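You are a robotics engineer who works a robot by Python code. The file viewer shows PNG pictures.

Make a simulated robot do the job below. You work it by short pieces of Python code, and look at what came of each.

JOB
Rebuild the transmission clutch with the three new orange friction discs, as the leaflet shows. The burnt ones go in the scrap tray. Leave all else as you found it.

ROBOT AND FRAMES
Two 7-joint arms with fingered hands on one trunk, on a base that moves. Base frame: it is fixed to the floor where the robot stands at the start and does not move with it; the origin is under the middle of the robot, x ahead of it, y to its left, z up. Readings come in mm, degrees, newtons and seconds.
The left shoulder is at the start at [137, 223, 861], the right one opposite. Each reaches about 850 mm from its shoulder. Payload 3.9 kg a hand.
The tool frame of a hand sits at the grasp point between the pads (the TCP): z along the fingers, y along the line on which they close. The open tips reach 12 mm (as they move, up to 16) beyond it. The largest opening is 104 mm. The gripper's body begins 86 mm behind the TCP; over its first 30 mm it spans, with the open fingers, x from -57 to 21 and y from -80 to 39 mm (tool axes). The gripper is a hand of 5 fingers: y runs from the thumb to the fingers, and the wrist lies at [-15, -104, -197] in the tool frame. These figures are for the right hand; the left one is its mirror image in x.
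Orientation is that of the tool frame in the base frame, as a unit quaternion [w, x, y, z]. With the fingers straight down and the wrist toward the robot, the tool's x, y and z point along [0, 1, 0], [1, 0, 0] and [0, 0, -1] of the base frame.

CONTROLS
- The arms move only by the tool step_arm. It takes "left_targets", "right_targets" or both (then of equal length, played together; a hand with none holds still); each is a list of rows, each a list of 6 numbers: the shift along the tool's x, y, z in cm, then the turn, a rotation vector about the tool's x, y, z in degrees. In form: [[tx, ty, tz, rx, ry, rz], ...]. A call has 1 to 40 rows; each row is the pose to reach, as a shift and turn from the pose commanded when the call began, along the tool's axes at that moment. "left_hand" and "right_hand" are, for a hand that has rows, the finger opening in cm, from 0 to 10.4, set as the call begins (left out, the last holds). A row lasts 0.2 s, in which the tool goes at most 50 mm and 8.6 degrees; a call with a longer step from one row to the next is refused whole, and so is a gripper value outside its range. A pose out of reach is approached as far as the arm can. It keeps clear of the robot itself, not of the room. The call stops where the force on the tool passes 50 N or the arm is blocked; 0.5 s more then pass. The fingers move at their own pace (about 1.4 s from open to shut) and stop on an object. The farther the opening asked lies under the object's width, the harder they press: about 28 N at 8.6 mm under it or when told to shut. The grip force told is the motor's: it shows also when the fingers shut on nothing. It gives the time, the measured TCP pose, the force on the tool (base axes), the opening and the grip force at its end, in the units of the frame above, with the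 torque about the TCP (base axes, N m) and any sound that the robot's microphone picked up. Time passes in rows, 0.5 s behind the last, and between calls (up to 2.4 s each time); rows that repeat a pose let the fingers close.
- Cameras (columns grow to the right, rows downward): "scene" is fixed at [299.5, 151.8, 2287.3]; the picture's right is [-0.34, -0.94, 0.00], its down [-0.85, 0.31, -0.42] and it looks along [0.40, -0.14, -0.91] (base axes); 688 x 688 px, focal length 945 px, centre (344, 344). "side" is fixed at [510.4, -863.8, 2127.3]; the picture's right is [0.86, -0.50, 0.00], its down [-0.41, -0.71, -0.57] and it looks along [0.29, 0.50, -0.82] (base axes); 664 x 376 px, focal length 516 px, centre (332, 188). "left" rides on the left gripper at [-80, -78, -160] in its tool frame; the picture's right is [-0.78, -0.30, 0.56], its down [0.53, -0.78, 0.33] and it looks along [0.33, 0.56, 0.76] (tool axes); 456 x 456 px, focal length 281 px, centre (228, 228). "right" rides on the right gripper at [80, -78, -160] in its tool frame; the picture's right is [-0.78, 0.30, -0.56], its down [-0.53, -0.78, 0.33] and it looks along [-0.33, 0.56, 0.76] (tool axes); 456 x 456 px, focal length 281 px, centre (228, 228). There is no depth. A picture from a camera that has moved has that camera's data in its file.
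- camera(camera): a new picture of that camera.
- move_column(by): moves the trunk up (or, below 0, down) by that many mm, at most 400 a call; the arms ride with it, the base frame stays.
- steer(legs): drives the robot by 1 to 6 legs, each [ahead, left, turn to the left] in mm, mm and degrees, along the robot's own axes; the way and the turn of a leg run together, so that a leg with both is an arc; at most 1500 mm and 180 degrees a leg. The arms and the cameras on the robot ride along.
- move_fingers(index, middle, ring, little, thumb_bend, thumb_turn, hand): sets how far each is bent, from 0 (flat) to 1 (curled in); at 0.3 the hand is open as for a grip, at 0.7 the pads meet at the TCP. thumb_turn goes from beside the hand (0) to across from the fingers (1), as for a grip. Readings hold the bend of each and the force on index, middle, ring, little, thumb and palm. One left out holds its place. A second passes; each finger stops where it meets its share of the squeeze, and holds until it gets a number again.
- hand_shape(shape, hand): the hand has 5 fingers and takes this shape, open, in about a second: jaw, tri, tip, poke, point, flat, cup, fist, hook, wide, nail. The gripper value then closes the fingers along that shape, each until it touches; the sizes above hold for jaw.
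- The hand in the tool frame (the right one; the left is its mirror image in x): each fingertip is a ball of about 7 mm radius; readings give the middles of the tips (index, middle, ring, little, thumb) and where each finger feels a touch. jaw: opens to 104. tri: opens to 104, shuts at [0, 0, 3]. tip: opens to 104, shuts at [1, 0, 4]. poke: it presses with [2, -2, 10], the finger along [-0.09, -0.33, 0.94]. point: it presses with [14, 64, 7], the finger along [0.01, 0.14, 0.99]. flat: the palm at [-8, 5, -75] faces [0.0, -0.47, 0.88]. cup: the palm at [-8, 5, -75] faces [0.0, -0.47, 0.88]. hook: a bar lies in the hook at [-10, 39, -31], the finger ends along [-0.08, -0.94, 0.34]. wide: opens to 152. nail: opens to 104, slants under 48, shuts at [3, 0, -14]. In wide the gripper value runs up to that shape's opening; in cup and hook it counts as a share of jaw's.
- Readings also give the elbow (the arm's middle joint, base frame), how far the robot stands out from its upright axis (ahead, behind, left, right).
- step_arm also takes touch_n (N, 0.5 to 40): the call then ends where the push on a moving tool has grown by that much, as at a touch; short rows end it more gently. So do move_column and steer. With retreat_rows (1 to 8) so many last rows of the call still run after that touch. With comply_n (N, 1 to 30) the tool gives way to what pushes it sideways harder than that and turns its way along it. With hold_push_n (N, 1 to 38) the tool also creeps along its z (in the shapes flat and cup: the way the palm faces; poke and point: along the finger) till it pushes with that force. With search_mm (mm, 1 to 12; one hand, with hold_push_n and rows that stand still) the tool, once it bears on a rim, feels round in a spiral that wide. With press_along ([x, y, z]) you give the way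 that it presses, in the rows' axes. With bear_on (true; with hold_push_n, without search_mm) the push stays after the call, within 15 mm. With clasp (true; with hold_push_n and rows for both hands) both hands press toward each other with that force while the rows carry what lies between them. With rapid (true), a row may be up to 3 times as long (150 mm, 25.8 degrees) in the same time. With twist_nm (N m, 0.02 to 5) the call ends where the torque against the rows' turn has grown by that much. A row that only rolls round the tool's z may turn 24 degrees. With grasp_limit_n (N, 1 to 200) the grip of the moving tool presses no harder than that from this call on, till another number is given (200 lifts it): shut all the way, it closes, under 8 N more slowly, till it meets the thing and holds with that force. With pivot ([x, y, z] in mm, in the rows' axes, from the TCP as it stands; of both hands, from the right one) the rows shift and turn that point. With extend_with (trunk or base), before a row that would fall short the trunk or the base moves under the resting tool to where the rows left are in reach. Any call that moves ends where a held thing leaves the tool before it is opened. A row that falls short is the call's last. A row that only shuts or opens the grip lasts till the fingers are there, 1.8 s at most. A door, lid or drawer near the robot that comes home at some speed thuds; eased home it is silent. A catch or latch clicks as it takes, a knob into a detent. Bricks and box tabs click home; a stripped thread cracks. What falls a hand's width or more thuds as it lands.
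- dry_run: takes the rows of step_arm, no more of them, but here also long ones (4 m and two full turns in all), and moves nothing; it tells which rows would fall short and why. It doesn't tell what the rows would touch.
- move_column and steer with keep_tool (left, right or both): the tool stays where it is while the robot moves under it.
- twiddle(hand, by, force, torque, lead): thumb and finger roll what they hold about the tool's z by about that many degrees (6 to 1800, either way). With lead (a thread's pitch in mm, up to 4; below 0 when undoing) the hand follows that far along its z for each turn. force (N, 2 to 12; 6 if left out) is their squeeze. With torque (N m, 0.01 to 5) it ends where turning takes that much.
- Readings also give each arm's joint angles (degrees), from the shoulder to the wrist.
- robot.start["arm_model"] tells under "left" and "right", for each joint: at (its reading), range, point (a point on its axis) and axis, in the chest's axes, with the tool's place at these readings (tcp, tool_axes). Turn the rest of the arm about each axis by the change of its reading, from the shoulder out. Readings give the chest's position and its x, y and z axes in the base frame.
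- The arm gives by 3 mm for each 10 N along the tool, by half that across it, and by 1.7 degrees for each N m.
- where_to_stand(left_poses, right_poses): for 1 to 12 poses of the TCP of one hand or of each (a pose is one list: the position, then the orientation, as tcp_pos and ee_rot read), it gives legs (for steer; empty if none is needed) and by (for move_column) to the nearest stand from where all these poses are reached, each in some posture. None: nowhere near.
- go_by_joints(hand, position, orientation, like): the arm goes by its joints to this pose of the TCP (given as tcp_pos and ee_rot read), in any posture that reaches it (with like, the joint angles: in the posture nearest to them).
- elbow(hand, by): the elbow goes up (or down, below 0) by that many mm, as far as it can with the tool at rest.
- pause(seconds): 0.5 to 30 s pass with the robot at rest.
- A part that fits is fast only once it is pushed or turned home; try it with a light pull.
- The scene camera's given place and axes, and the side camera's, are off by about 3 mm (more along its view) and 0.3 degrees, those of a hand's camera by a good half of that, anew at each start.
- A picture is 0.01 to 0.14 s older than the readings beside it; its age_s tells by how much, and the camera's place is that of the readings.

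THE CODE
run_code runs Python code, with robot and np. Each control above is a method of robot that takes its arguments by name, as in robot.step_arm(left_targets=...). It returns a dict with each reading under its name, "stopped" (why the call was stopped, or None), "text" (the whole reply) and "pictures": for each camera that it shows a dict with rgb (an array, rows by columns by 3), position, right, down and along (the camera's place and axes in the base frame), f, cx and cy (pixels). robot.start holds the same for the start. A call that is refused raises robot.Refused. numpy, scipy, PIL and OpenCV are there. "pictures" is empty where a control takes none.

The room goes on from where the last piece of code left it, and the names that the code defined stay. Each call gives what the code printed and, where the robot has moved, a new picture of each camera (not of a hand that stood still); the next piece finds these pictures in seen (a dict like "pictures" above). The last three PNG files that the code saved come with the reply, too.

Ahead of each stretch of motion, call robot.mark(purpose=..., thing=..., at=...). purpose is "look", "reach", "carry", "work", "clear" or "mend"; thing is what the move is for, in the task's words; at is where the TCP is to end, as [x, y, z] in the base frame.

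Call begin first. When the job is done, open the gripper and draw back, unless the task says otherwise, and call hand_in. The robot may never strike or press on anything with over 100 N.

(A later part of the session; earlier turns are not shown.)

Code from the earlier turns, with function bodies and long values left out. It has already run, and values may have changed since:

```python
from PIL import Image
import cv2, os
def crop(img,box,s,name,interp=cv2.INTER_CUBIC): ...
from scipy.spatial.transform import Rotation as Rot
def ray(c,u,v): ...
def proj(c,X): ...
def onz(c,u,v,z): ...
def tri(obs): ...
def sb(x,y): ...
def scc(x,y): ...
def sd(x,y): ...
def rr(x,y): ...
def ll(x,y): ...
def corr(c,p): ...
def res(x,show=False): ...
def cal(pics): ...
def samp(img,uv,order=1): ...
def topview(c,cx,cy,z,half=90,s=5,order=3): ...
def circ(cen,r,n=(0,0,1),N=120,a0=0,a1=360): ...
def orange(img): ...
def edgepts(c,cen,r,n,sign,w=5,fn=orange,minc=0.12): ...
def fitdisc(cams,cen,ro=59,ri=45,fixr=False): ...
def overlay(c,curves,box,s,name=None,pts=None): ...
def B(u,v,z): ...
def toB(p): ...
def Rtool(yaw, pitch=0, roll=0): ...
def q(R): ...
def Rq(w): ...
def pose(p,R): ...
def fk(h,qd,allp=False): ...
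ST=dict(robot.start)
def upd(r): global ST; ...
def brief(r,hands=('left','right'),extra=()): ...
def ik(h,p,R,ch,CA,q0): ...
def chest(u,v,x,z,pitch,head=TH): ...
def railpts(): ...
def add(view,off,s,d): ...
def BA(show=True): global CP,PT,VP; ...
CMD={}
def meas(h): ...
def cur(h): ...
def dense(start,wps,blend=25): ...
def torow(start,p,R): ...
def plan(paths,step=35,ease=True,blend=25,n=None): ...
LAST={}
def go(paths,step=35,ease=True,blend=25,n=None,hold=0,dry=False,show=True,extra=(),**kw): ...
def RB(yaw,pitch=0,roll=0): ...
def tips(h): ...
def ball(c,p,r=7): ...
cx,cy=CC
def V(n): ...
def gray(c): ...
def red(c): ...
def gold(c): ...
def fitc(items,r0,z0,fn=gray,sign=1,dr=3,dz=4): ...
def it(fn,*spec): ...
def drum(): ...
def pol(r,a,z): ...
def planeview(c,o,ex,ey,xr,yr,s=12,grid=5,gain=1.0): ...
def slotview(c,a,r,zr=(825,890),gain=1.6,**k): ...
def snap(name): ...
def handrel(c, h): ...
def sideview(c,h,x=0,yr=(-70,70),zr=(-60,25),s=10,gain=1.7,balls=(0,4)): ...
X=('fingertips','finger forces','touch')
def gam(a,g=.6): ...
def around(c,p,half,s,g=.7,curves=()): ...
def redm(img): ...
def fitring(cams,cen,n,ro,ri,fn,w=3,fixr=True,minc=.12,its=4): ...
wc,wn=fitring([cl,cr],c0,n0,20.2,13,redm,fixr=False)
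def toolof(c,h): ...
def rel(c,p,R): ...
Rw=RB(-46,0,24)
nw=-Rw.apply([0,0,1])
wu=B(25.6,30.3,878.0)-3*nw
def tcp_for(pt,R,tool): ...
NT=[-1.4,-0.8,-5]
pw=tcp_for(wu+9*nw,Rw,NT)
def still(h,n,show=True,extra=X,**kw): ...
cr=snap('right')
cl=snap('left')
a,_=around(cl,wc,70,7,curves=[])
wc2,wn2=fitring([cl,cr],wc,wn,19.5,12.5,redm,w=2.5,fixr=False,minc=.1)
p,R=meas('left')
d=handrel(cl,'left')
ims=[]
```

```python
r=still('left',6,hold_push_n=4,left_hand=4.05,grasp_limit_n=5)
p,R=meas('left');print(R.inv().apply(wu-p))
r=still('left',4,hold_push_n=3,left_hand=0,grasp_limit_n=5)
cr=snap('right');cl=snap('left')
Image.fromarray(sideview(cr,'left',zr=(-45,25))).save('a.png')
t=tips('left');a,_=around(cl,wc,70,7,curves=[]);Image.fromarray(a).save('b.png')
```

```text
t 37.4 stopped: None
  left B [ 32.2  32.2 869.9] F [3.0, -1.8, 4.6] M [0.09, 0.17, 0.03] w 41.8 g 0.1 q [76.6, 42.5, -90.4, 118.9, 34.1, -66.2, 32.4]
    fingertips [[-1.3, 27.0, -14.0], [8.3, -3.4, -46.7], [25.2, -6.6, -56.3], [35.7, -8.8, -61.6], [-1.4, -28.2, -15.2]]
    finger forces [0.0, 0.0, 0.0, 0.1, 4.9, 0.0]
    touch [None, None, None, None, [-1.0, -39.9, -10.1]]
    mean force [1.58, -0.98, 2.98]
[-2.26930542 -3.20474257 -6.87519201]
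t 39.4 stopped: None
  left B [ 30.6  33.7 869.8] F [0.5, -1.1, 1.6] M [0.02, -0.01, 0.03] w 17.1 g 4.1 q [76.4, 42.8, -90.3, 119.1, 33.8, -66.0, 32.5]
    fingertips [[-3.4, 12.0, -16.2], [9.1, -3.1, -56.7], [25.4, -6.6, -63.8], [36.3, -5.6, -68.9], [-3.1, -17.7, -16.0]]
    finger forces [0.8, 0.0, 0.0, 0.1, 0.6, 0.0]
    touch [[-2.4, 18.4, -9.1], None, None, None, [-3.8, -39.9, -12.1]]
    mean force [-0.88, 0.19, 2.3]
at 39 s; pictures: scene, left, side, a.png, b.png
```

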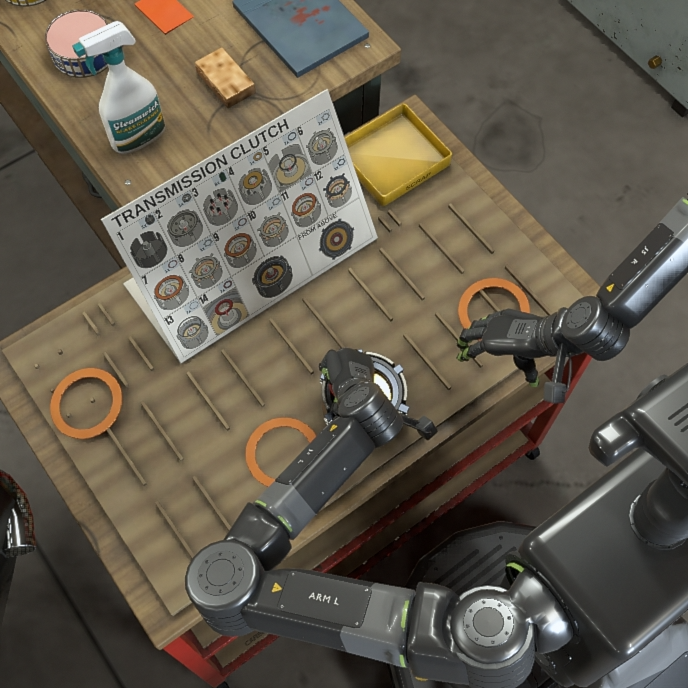

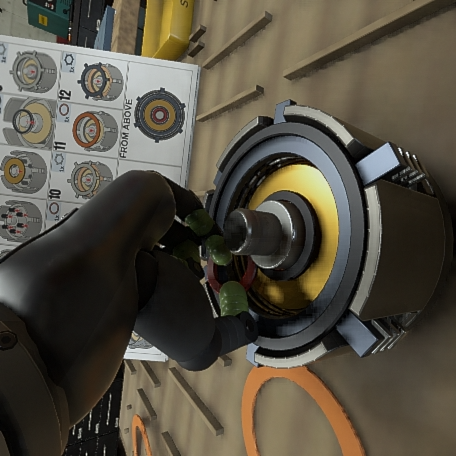

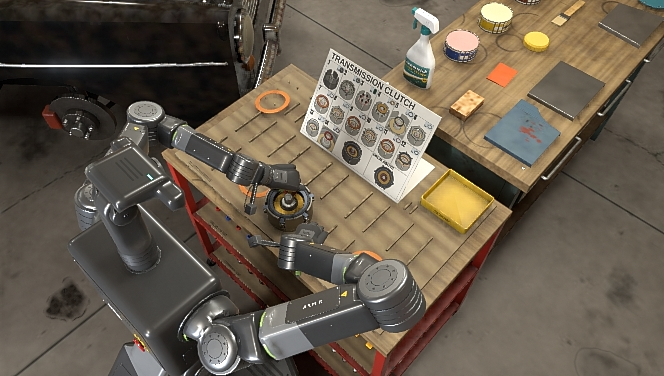

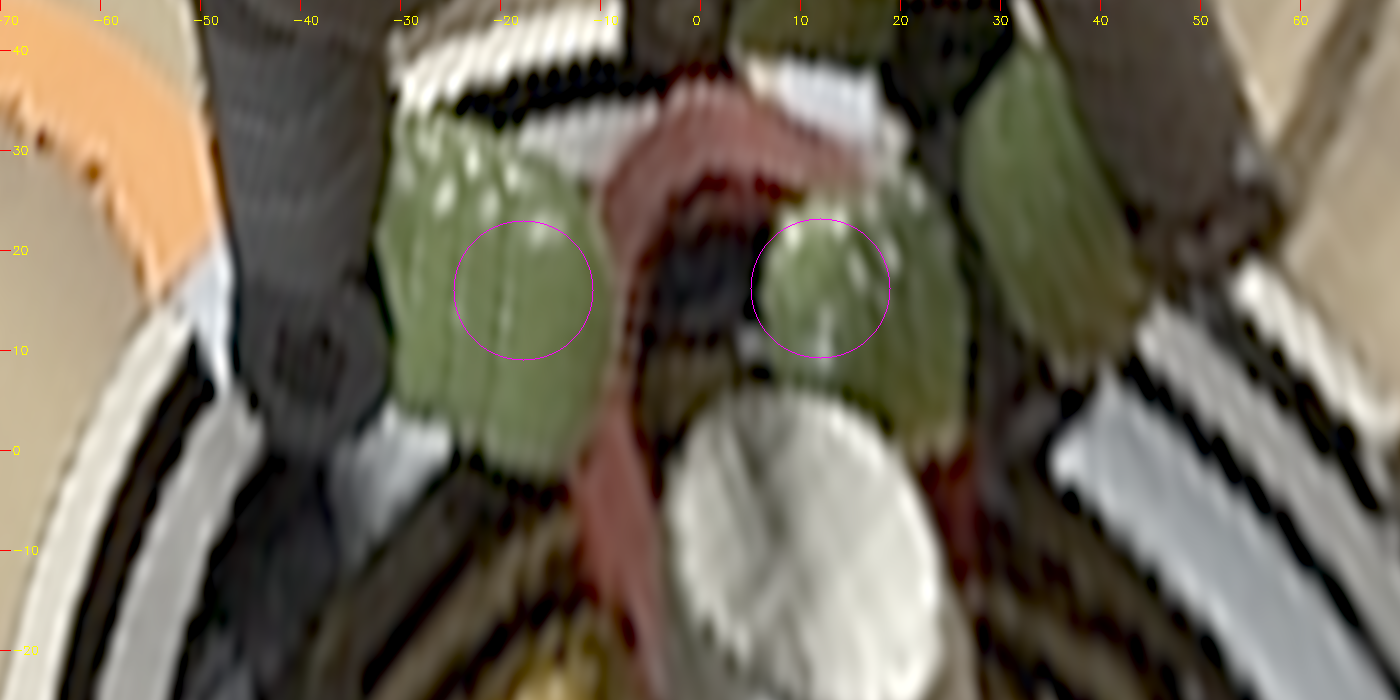

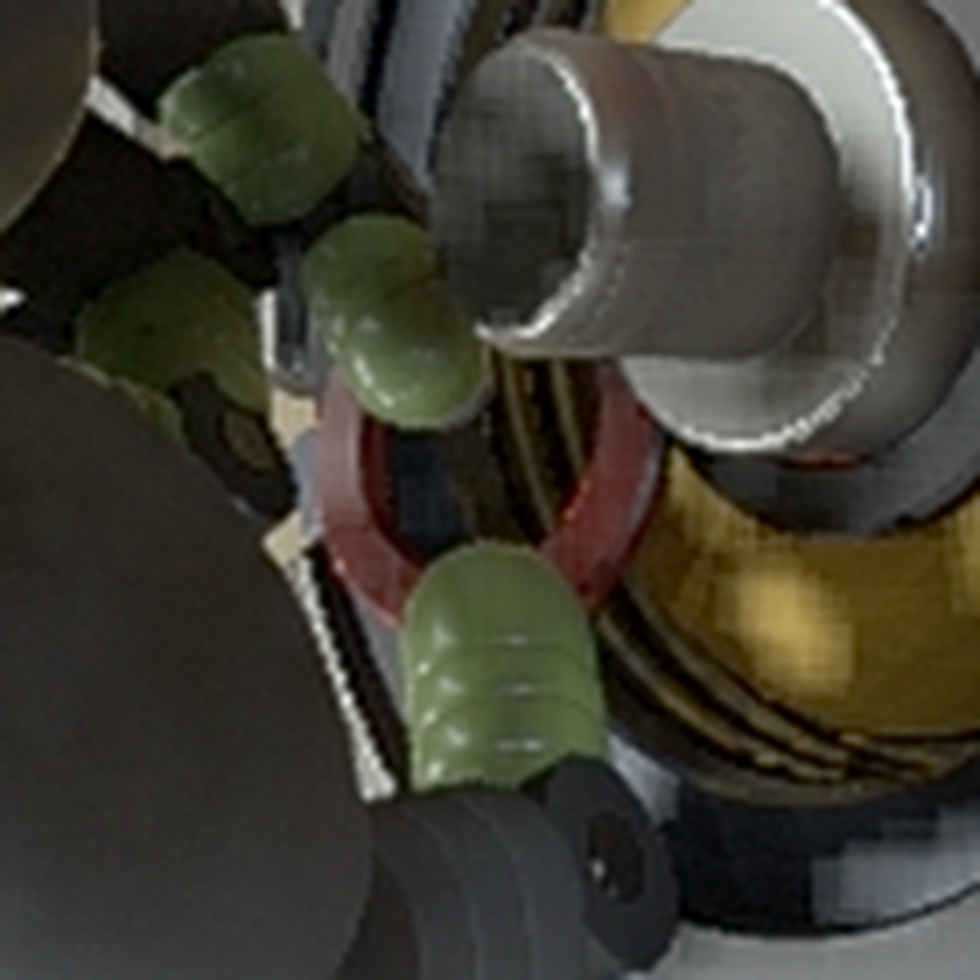

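```python
r=still('left',8,hold_push_n=3,left_hand=1.5,grasp_limit_n=5)
p,R=meas('left');print(R.inv().apply(wu-p))
cr=snap('right');cl=snap('left')
Image.fromarray(sideview(cr,'left',zr=(-45,25))).save('a.png')
t=tips('left');a,_=around(cl,wc,70,7,curves=[]);Image.fromarray(a).save('b.png')
```

```text
t 41.7 stopped: None
  left B [ 30.1  33.2 871.5] F [-1.9, -0.3, 3.1] M [0.03, 0.01, -0.01] w 15.4 g 0.0 q [76.4, 42.8, -90.2, 119.4, 33.7, -66.2, 32.6]
    fingertips [[-2.1, 16.6, -13.9], [8.1, -3.9, -46.8], [25.2, -6.8, -54.6], [35.8, -8.0, -61.6], [-2.9, -15.6, -16.0]]
    finger forces [2.4, 0.0, 0.1, 0.1, 1.3, 0.0]
    touch [[-2.2, 19.7, -8.7], None, None, None, [0.7, -9.1, -6.3]]
    mean force [-1.55, -0.44, 3.43]
[-2.11372715 -1.05102674 -5.05972247]
at 42 s; pictures: scene, side, a.png, b.png
```

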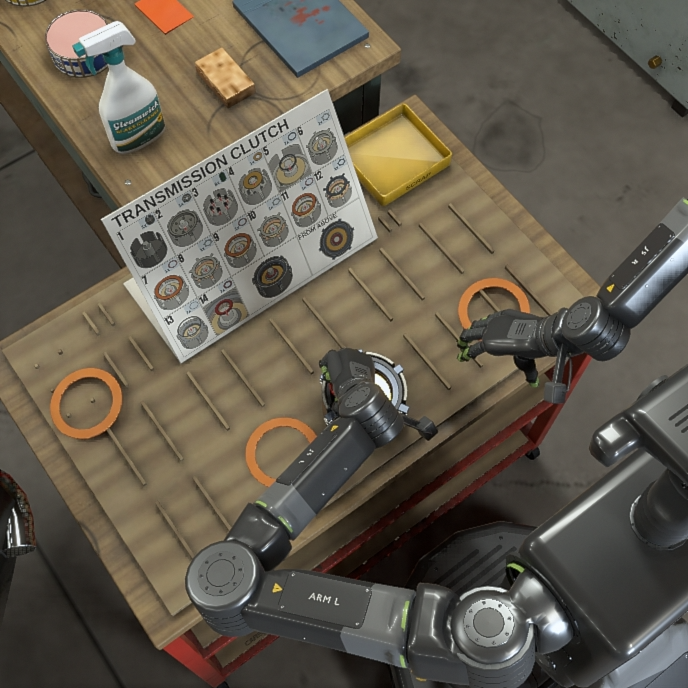

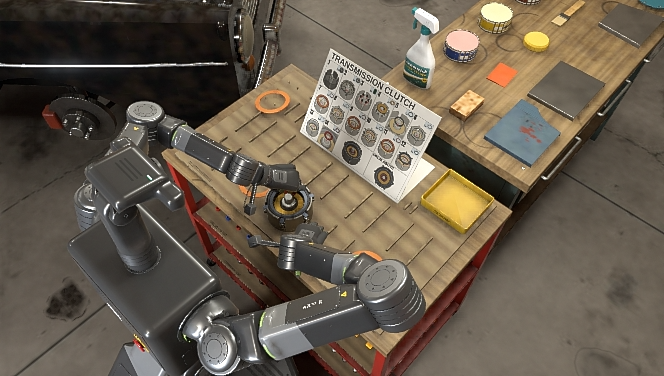

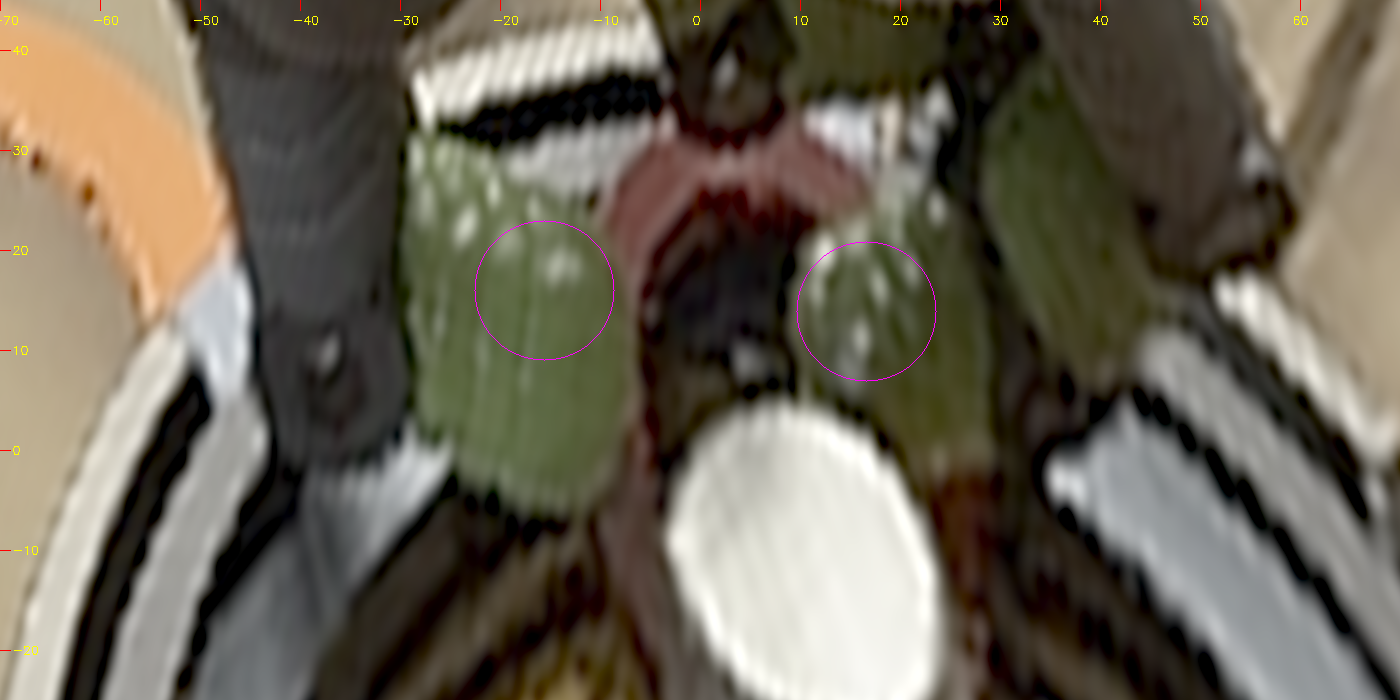

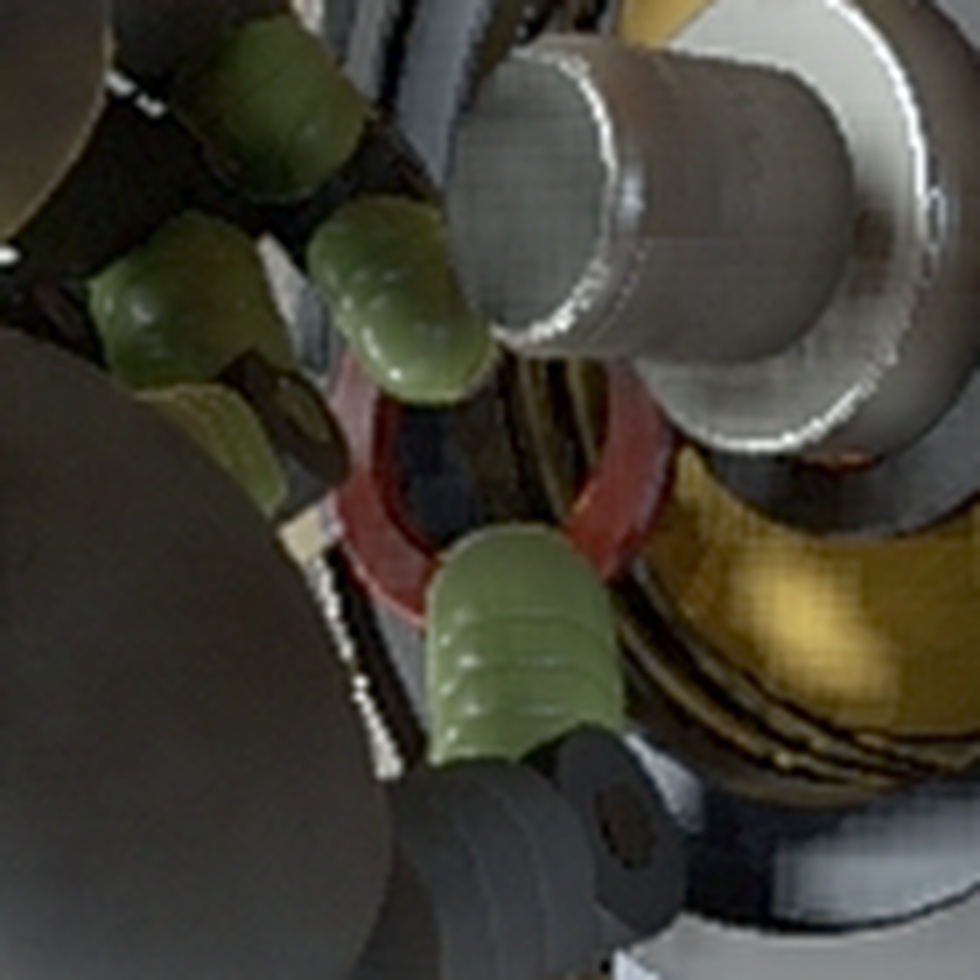

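```python
p,R=meas('left')
Rw2=Rw*Rot.from_euler('z',-20,degrees=True)
robot.mark(purpose='mend',thing='red washer',at=list(wu+38*nw))
r=go({'left':[(p+12*nw,Rw),(wu+38*nw,Rw2)]},step=14,blend=8)
r=upd(robot.hand_shape(shape='tip',hand='left'))
cr=snap('right');cl=snap('left');cd=snap('side')
wc3,wn3=fitring([cl,cr],wc2+Rw.apply([0,6,0]),wn2,20,12,redm,w=3,fixr=False,minc=.1)
cur_=[circ(wc3,19.2,wn3),circ(wc3,13,wn3),circ((cx,cy,875.3),46.5),circ((cx,cy,879.5),56),circ((cx,cy,897),12)]
a,_=around(cl,wc3,50,7,curves=cur_);b,_=around(cr,wc3,35,10,curves=cur_);Image.fromarray(np.hstack([a,b])).save('a.png')
```

```text
left err [ 0.3  0.1 -1.9] [-0.1  0.1  0.1]
t 44.2 stopped: None
  left B [ 15.7  20.4 908.1] F [0.5, -0.2, 1.1] M [-0.02, 0.01, 0.02] w 16.3 g 0.0 q [74.4, 37.3, -85.6, 125.8, 24.7, -86.8, 53.5]
centre B [ 29.8  22.4 876.7] tilt 30.0 normal leans to -133.3 r [20.7 12.2] rms 0.87 [(63, 61), (67, 58)]
at 45 s; pictures: scene, left, side, a.png
```

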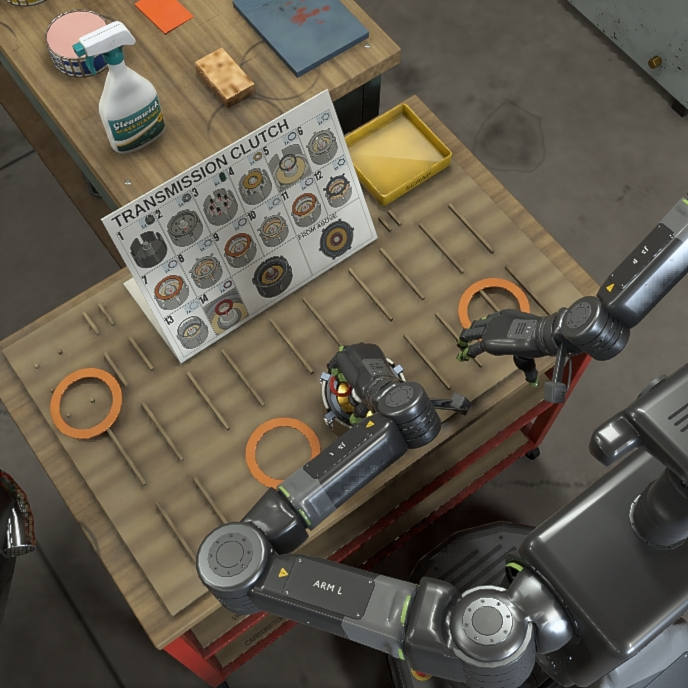

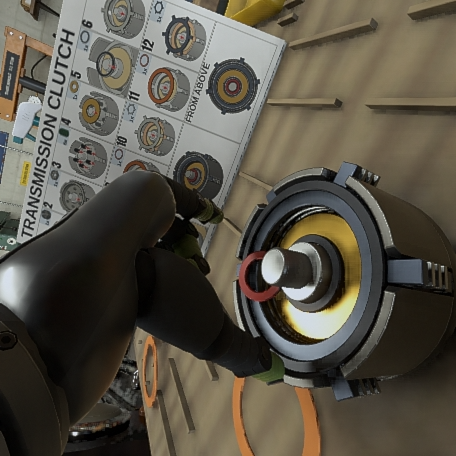

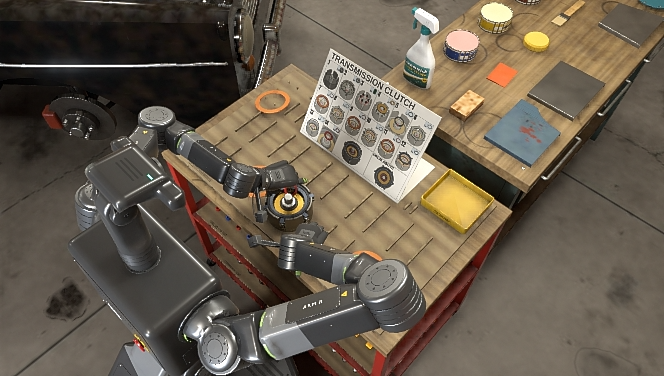

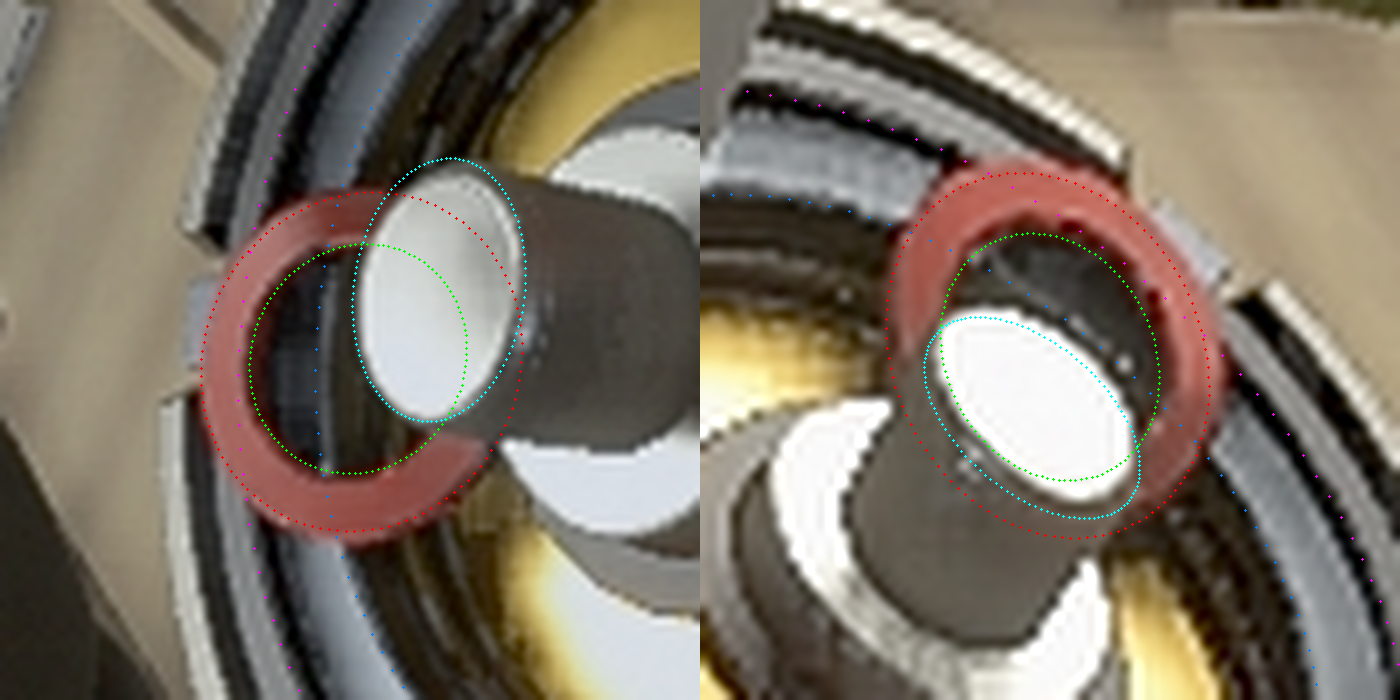

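```python
Rw3=RB(-53,0,25)*Rot.from_euler('z',-20,degrees=True);nw=-Rw3.apply([0,0,1])
wtop=B(30.3,22.8,877.0)
band=wtop-3.0*nw+Rw3.apply([0,-16.3,0])
pw=tcp_for(band,Rw3,[0,0,3.5])
print(toB(pw),[toB(pw+Rw3.apply(t)).round(1) for t in([0,13,3.8],[0,-13,3])])
go({'left':[(pw,Rw3)]},dry=True)
robot.mark(purpose='mend',thing='red washer',at=list(pw))
r=go({'left':[(pw+36*nw,Rw3)]},n=3,hold=1,left_hand=1.25,grasp_limit_n=5,show=False)
r=go({'left':[(pw+12*nw,Rw3)]},step=8,touch_n=2,extra=X)
cr=snap('right');cl=snap('left')
t=tips('left');a,_=around(cl,wtop,50,7,curves=[ball(cl,t[0],6),ball(cl,t[4],6),ball(cl,t[0]-12*nw,6),ball(cl,t[4]-12*nw,6)]);b,_=around(cr,wtop,35,10,curves=[ball(cr,t[0],6),ball(cr,t[4],6),ball(cr,t[0]-12*nw,6),ball(cr,t[4]-12*nw,6)]);Image.fromarray(np.hstack([a,b])).save('a.png')
```

```text
[ 16.87805995  31.86479172 875.09708737] [array([ 28.7,  25.5, 873.5]), array([  7.3,  40. , 870.5])]
every row is in reach
left fingertips at the last pose, as now bent (base frame): [[886.0, -61.0, 879.0], [819.0, -53.0, 918.0], [817.0, -39.0, 932.0], [816.0, -31.0, 942.0], [776.0, -27.0, 862.0]]
left err [ 0.5 -0.4 -3.7] [-0.   0.  -0.1]
t 47.9 stopped: None
  left B [ 13.2  28.3 882.3] F [0.3, 0.6, 0.4] M [-0.01, 0.0, 0.01] w 15.3 g 0.0 q [72.8, 42.0, -88.9, 126.3, 21.1, -76.9, 49.4]
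    fingertips [[-0.7, 13.5, 2.8], [8.7, -3.5, -47.1], [25.2, -6.8, -54.6], [35.8, -8.0, -61.6], [0.5, -14.6, 1.8]]
    finger forces [0.0, 0.0, 0.0, 0.0, 0.1, 0.0]
    touch None
at 48 s; pictures: scene, left, side, a.png
```

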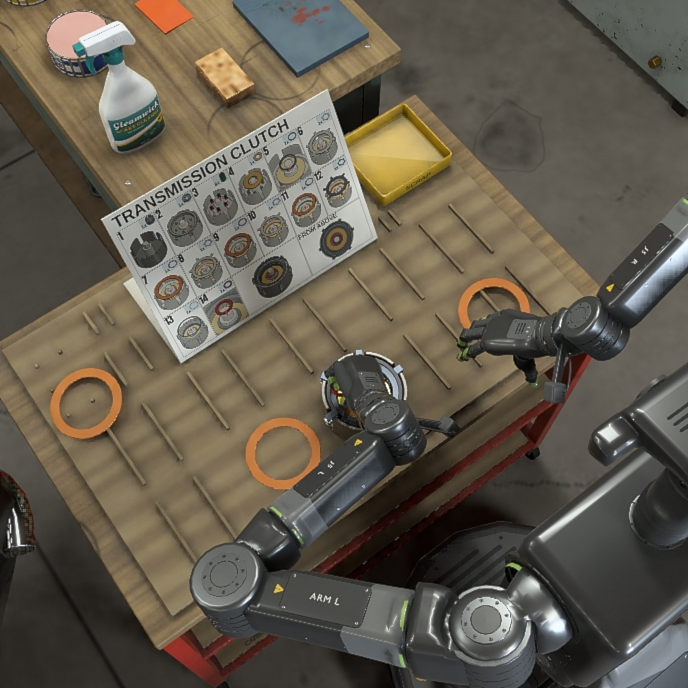

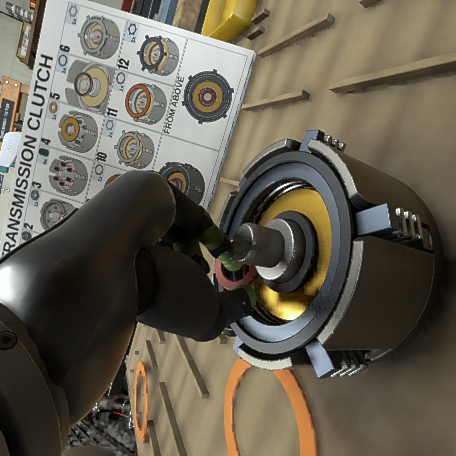

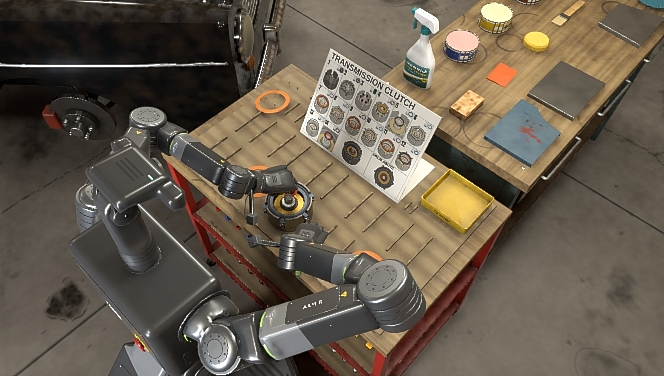

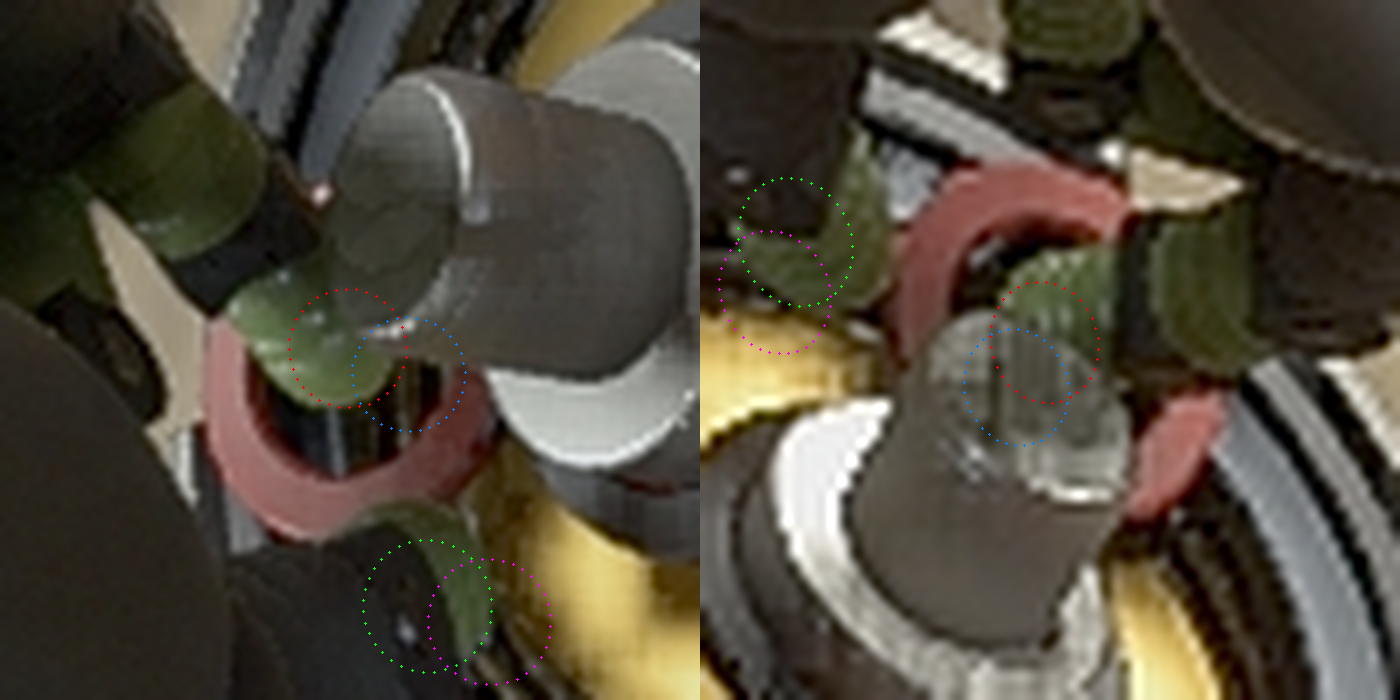

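```python
HIST=[]
def upd(r):
    for k,v in r.items():
        if k!='pictures': ST[k]=v
    for h in('left','right'):
        if h+'_touch' not in r and h+'_tcp_pos' in r: ST[h+'_touch']=None
    HIST.append({k:v for k,v in r.items() if k not in('pictures','text')})
    return r
def rel_move(h,d,n=1,hold=0,rot=(0,0,0),show=True,extra=X,**kw):
    rows=[[float(a) for a in np.r_[np.array(d)/10,rot]*(i+1)/n] for i in range(n)];rows+=[rows[-1]]*hold
    c=CMD.get(h)
    r=upd(robot.step_arm(**{h+'_targets':rows},**kw));LAST['r']=r
    if c and r['stopped'] is None and 'hold_push_n' not in kw: CMD[h]=(c[0]+c[1].apply(d),c[1]*Rot.from_rotvec(np.radians(rot)))
    else: CMD.pop(h,None)
    if show: brief(r,[h],extra)
    snd=[l for l in r['text'].split('\n') if 'sound' in l or 'heard' in l]
    if snd: print(snd)
    return r
CMD['left']=(CMD['left'][0]+[0.3,-0.2,-2.8],CMD['left'][1])
r=go({'left':[(pw,Rw3)]},step=4,touch_n=2,extra=X)
r=still('left',3,left_hand=0,grasp_limit_n=4)
cr=snap('right');cl=snap('left')
a,_=around(cl,wtop,50,7);b,_=around(cr,wtop,35,10);Image.fromarray(np.hstack([a,b])).save('a.png')
```

```text
left err [0.9 0.3 0.8] [-0.   0.  -0.1]
t 49.6 stopped: stopped in row 3 (left hand): the force on the tool changed by as much as was asked; the commanded pose now lies on the row's line, as far along as the tool got
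  left B [ 17.8  31.9 875.9] F [1.1, -1.9, -0.7] M [0.01, -0.02, 0.0] w 11.4 g 0.0 q [71.9, 42.4, -89.2, 125.3, 20.0, -75.4, 49.2]
    fingertips [[-0.4, 12.1, 4.0], [8.7, -3.5, -47.1], [25.2, -6.8, -54.6], [35.8, -8.0, -61.6], [-1.1, -14.6, 2.4]]
    finger forces [0.0, 0.1, 0.0, 0.0, 1.8, 0.0]
    touch [None, None, None, None, [4.9, -18.1, 7.6]]
t 50.8 stopped: None
  left B [ 18.   32.7 875.8] F [-0.1, -0.4, -0.2] M [-0.01, -0.01, 0.01] w 1.3 g 3.4 q [71.9, 42.5, -89.2, 125.3, 20.0, -75.4, 49.2]
    fingertips [[-1.5, 7.7, 5.3], [9.0, -2.9, -53.2], [25.5, -5.7, -59.2], [36.0, -7.0, -65.4], [0.6, -9.4, 2.7]]
    finger forces [3.6, 0.0, 0.0, 0.0, 3.8, 0.0]
    touch [[-0.8, 2.5, 4.1], None, None, None, [0.3, -4.9, 4.1]]
    mean force [0.45, -0.93, -0.38]
at 51 s; pictures: scene, left, side, a.png
```

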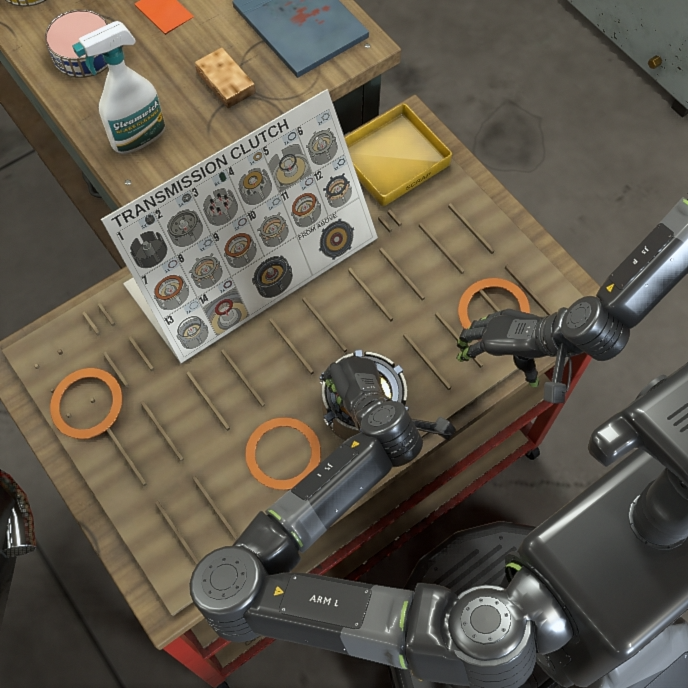

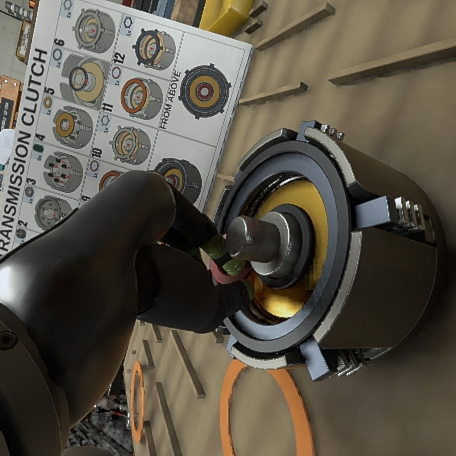

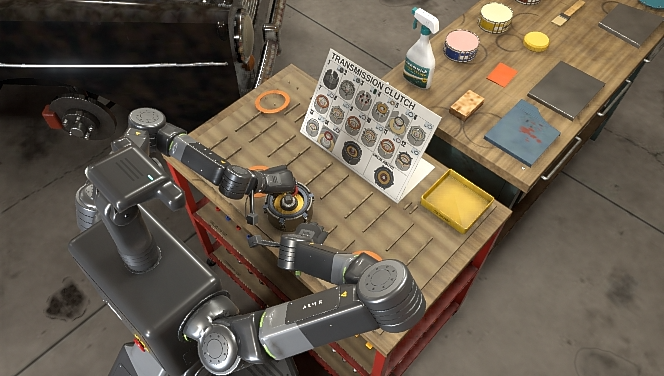

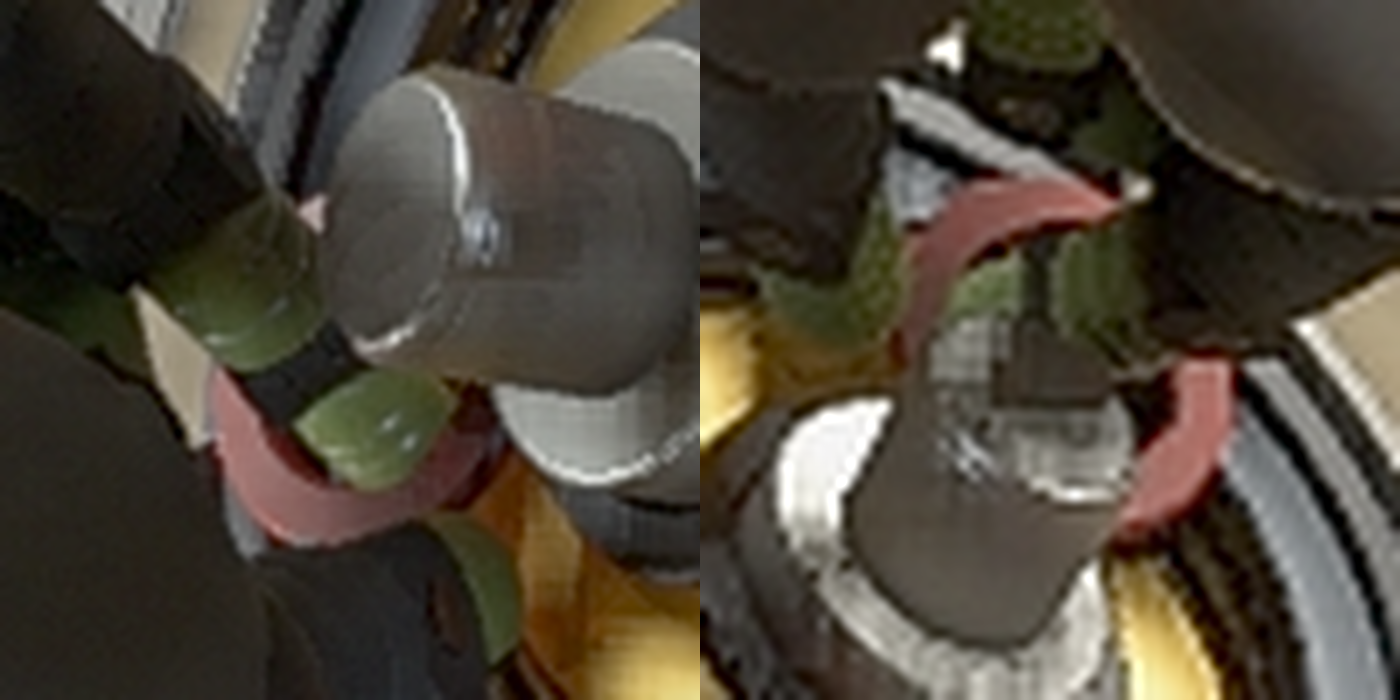

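```python
p,R=meas('left');CMD['left']=(p,Rw3)
out=B(np.cos(np.radians(37)),np.sin(np.radians(37)),0)-B(0,0,0)
robot.mark(purpose='carry',thing='red washer',at=list(B(0,256,826)))
r=go({'left':[(p+[0,0,14]+4*out,Rw3),(p+[0,0,35]+12*out,Rw3)]},step=9,blend=6,extra=X)
cr=snap('right');cl=snap('left');p,R=meas('left')
a,_=around(cl,p,50,7);b,_=around(cr,p,35,10);Image.fromarray(np.hstack([a,b])).save('a.png')
```

```text
left err [-0.7 -2.1  0.1] [-0.   0.  -0.1]
t 52.5 stopped: None
  left B [ 26.3  38.  910.9] F [0.3, -0.7, 0.2] M [0.02, -0.02, 0.01] w 1.4 g 3.4 q [75.6, 43.8, -86.0, 126.0, 26.4, -76.1, 46.1]
    fingertips [[-1.5, 7.7, 5.3], [8.9, -2.8, -53.2], [25.5, -5.7, -59.2], [35.8, -7.0, -66.4], [0.6, -9.4, 2.7]]
    finger forces [3.5, 0.1, 0.0, 0.1, 3.4, 0.0]
    touch [[-0.5, 2.6, 4.1], None, None, None, [0.5, -4.2, 2.3]]
at 53 s; pictures: scene, left, side, a.png
```

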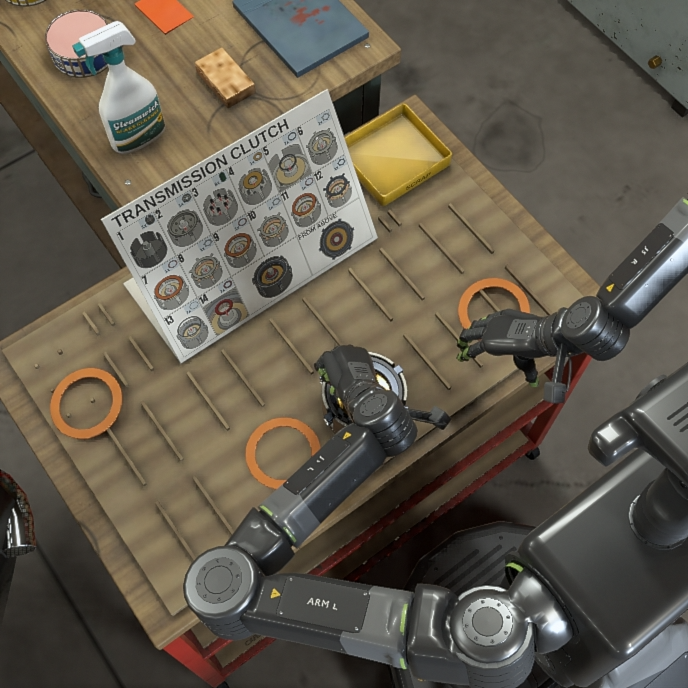

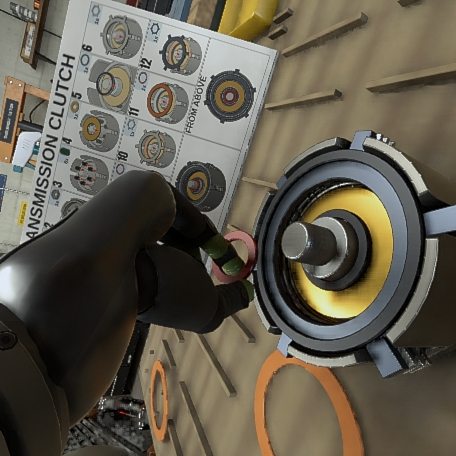

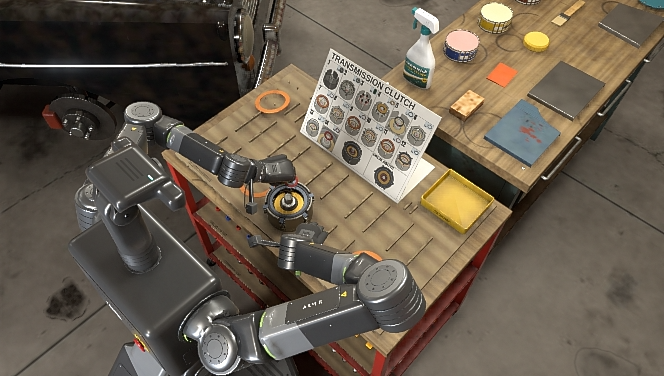

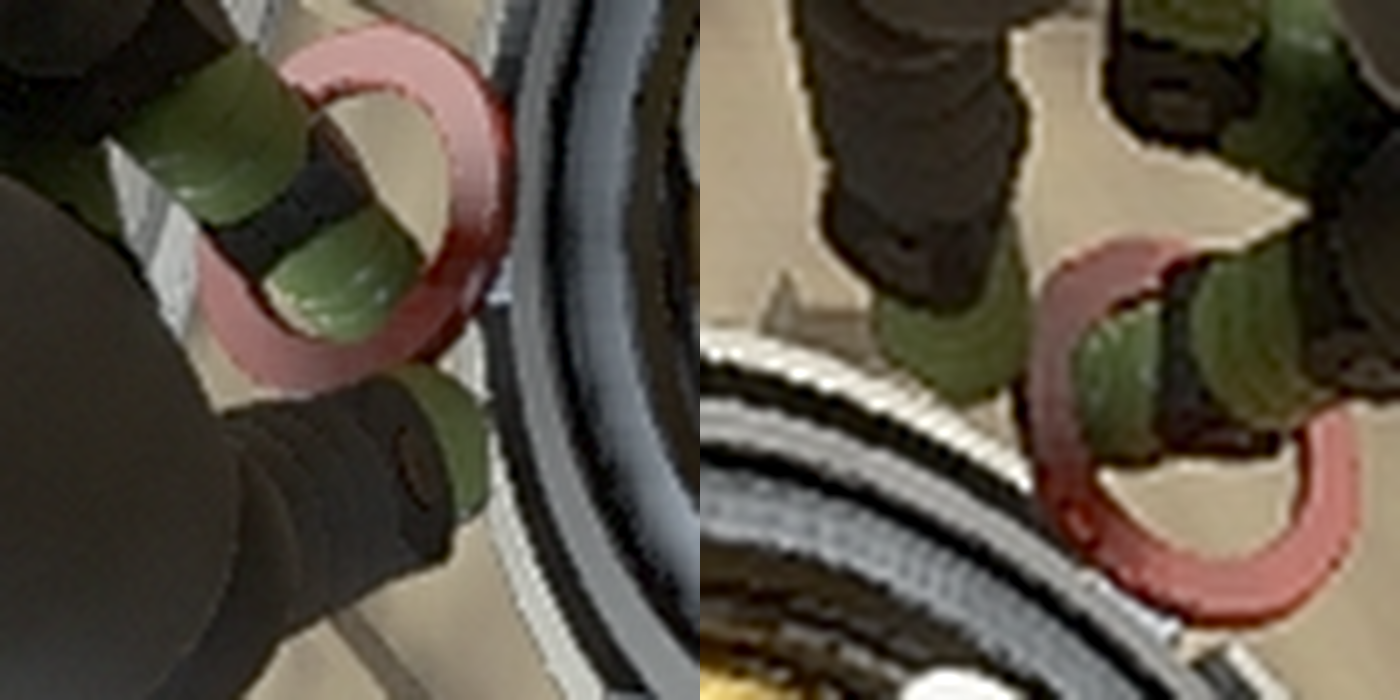

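```python
Rl=RB(-10)
r=go({'left':[(B(15,120,915),RB(-25,0,12)),(B(-22,258,885),Rl),(B(-22,258,838),Rl)]},step=36,blend=30,extra=X)
r=go({'left':[(B(-22,258,819),Rl)]},step=3,ease=False,touch_n=2,extra=X)
cl=snap('left');p,R=meas('left')
a,_=around(cl,p,60,7);Image.fromarray(a).save('a.png')
```

```text
left err [-1.5 -3.1  0.6] [ 0.1 -0.1  0.1]
t 55.7 stopped: None
  left B [-24.3 255.4 838.6] F [0.1, 0.0, 0.1] M [-0.01, 0.02, 0.01] w 1.4 g 2.9 q [62.9, 80.4, -81.1, 119.8, 49.1, -44.7, 44.5]
    fingertips [[-1.5, 7.7, 5.3], [8.9, -2.8, -53.2], [25.5, -5.7, -59.2], [35.8, -7.0, -66.4], [-0.8, -10.4, 2.6]]
    finger forces [3.2, 0.0, 0.0, 0.1, 3.0, 0.1]
    touch [[-0.2, 2.8, 3.8], None, None, None, [0.2, -4.0, 2.5]]
left err [-1.9 -0.7  7.5] [ 0.  -0.2  0.1]
t 57.6 stopped: stopped in row 7 (left hand): the force on the tool changed by as much as was asked; the commanded pose now lies on the row's line, as far along as the tool got
  left B [-24.  257.9 826.5] F [-0.3, 0.8, 0.3] M [0.0, 0.01, -0.03] w 1.1 g 2.7 q [61.2, 79.6, -81.6, 118.4, 46.9, -43.0, 45.5]
    fingertips [[-1.1, 6.9, 3.8], [8.9, -2.8, -53.2], [25.5, -5.7, -59.2], [35.8, -7.0, -66.4], [0.0, -11.0, 2.3]]
    finger forces [4.0, 0.0, 0.1, 0.0, 3.1, 0.0]
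    touch [[-0.6, 2.7, 6.1], None, None, None, [-0.6, -5.2, 3.6]]
at 58 s; pictures: scene, left, side, a.png
```

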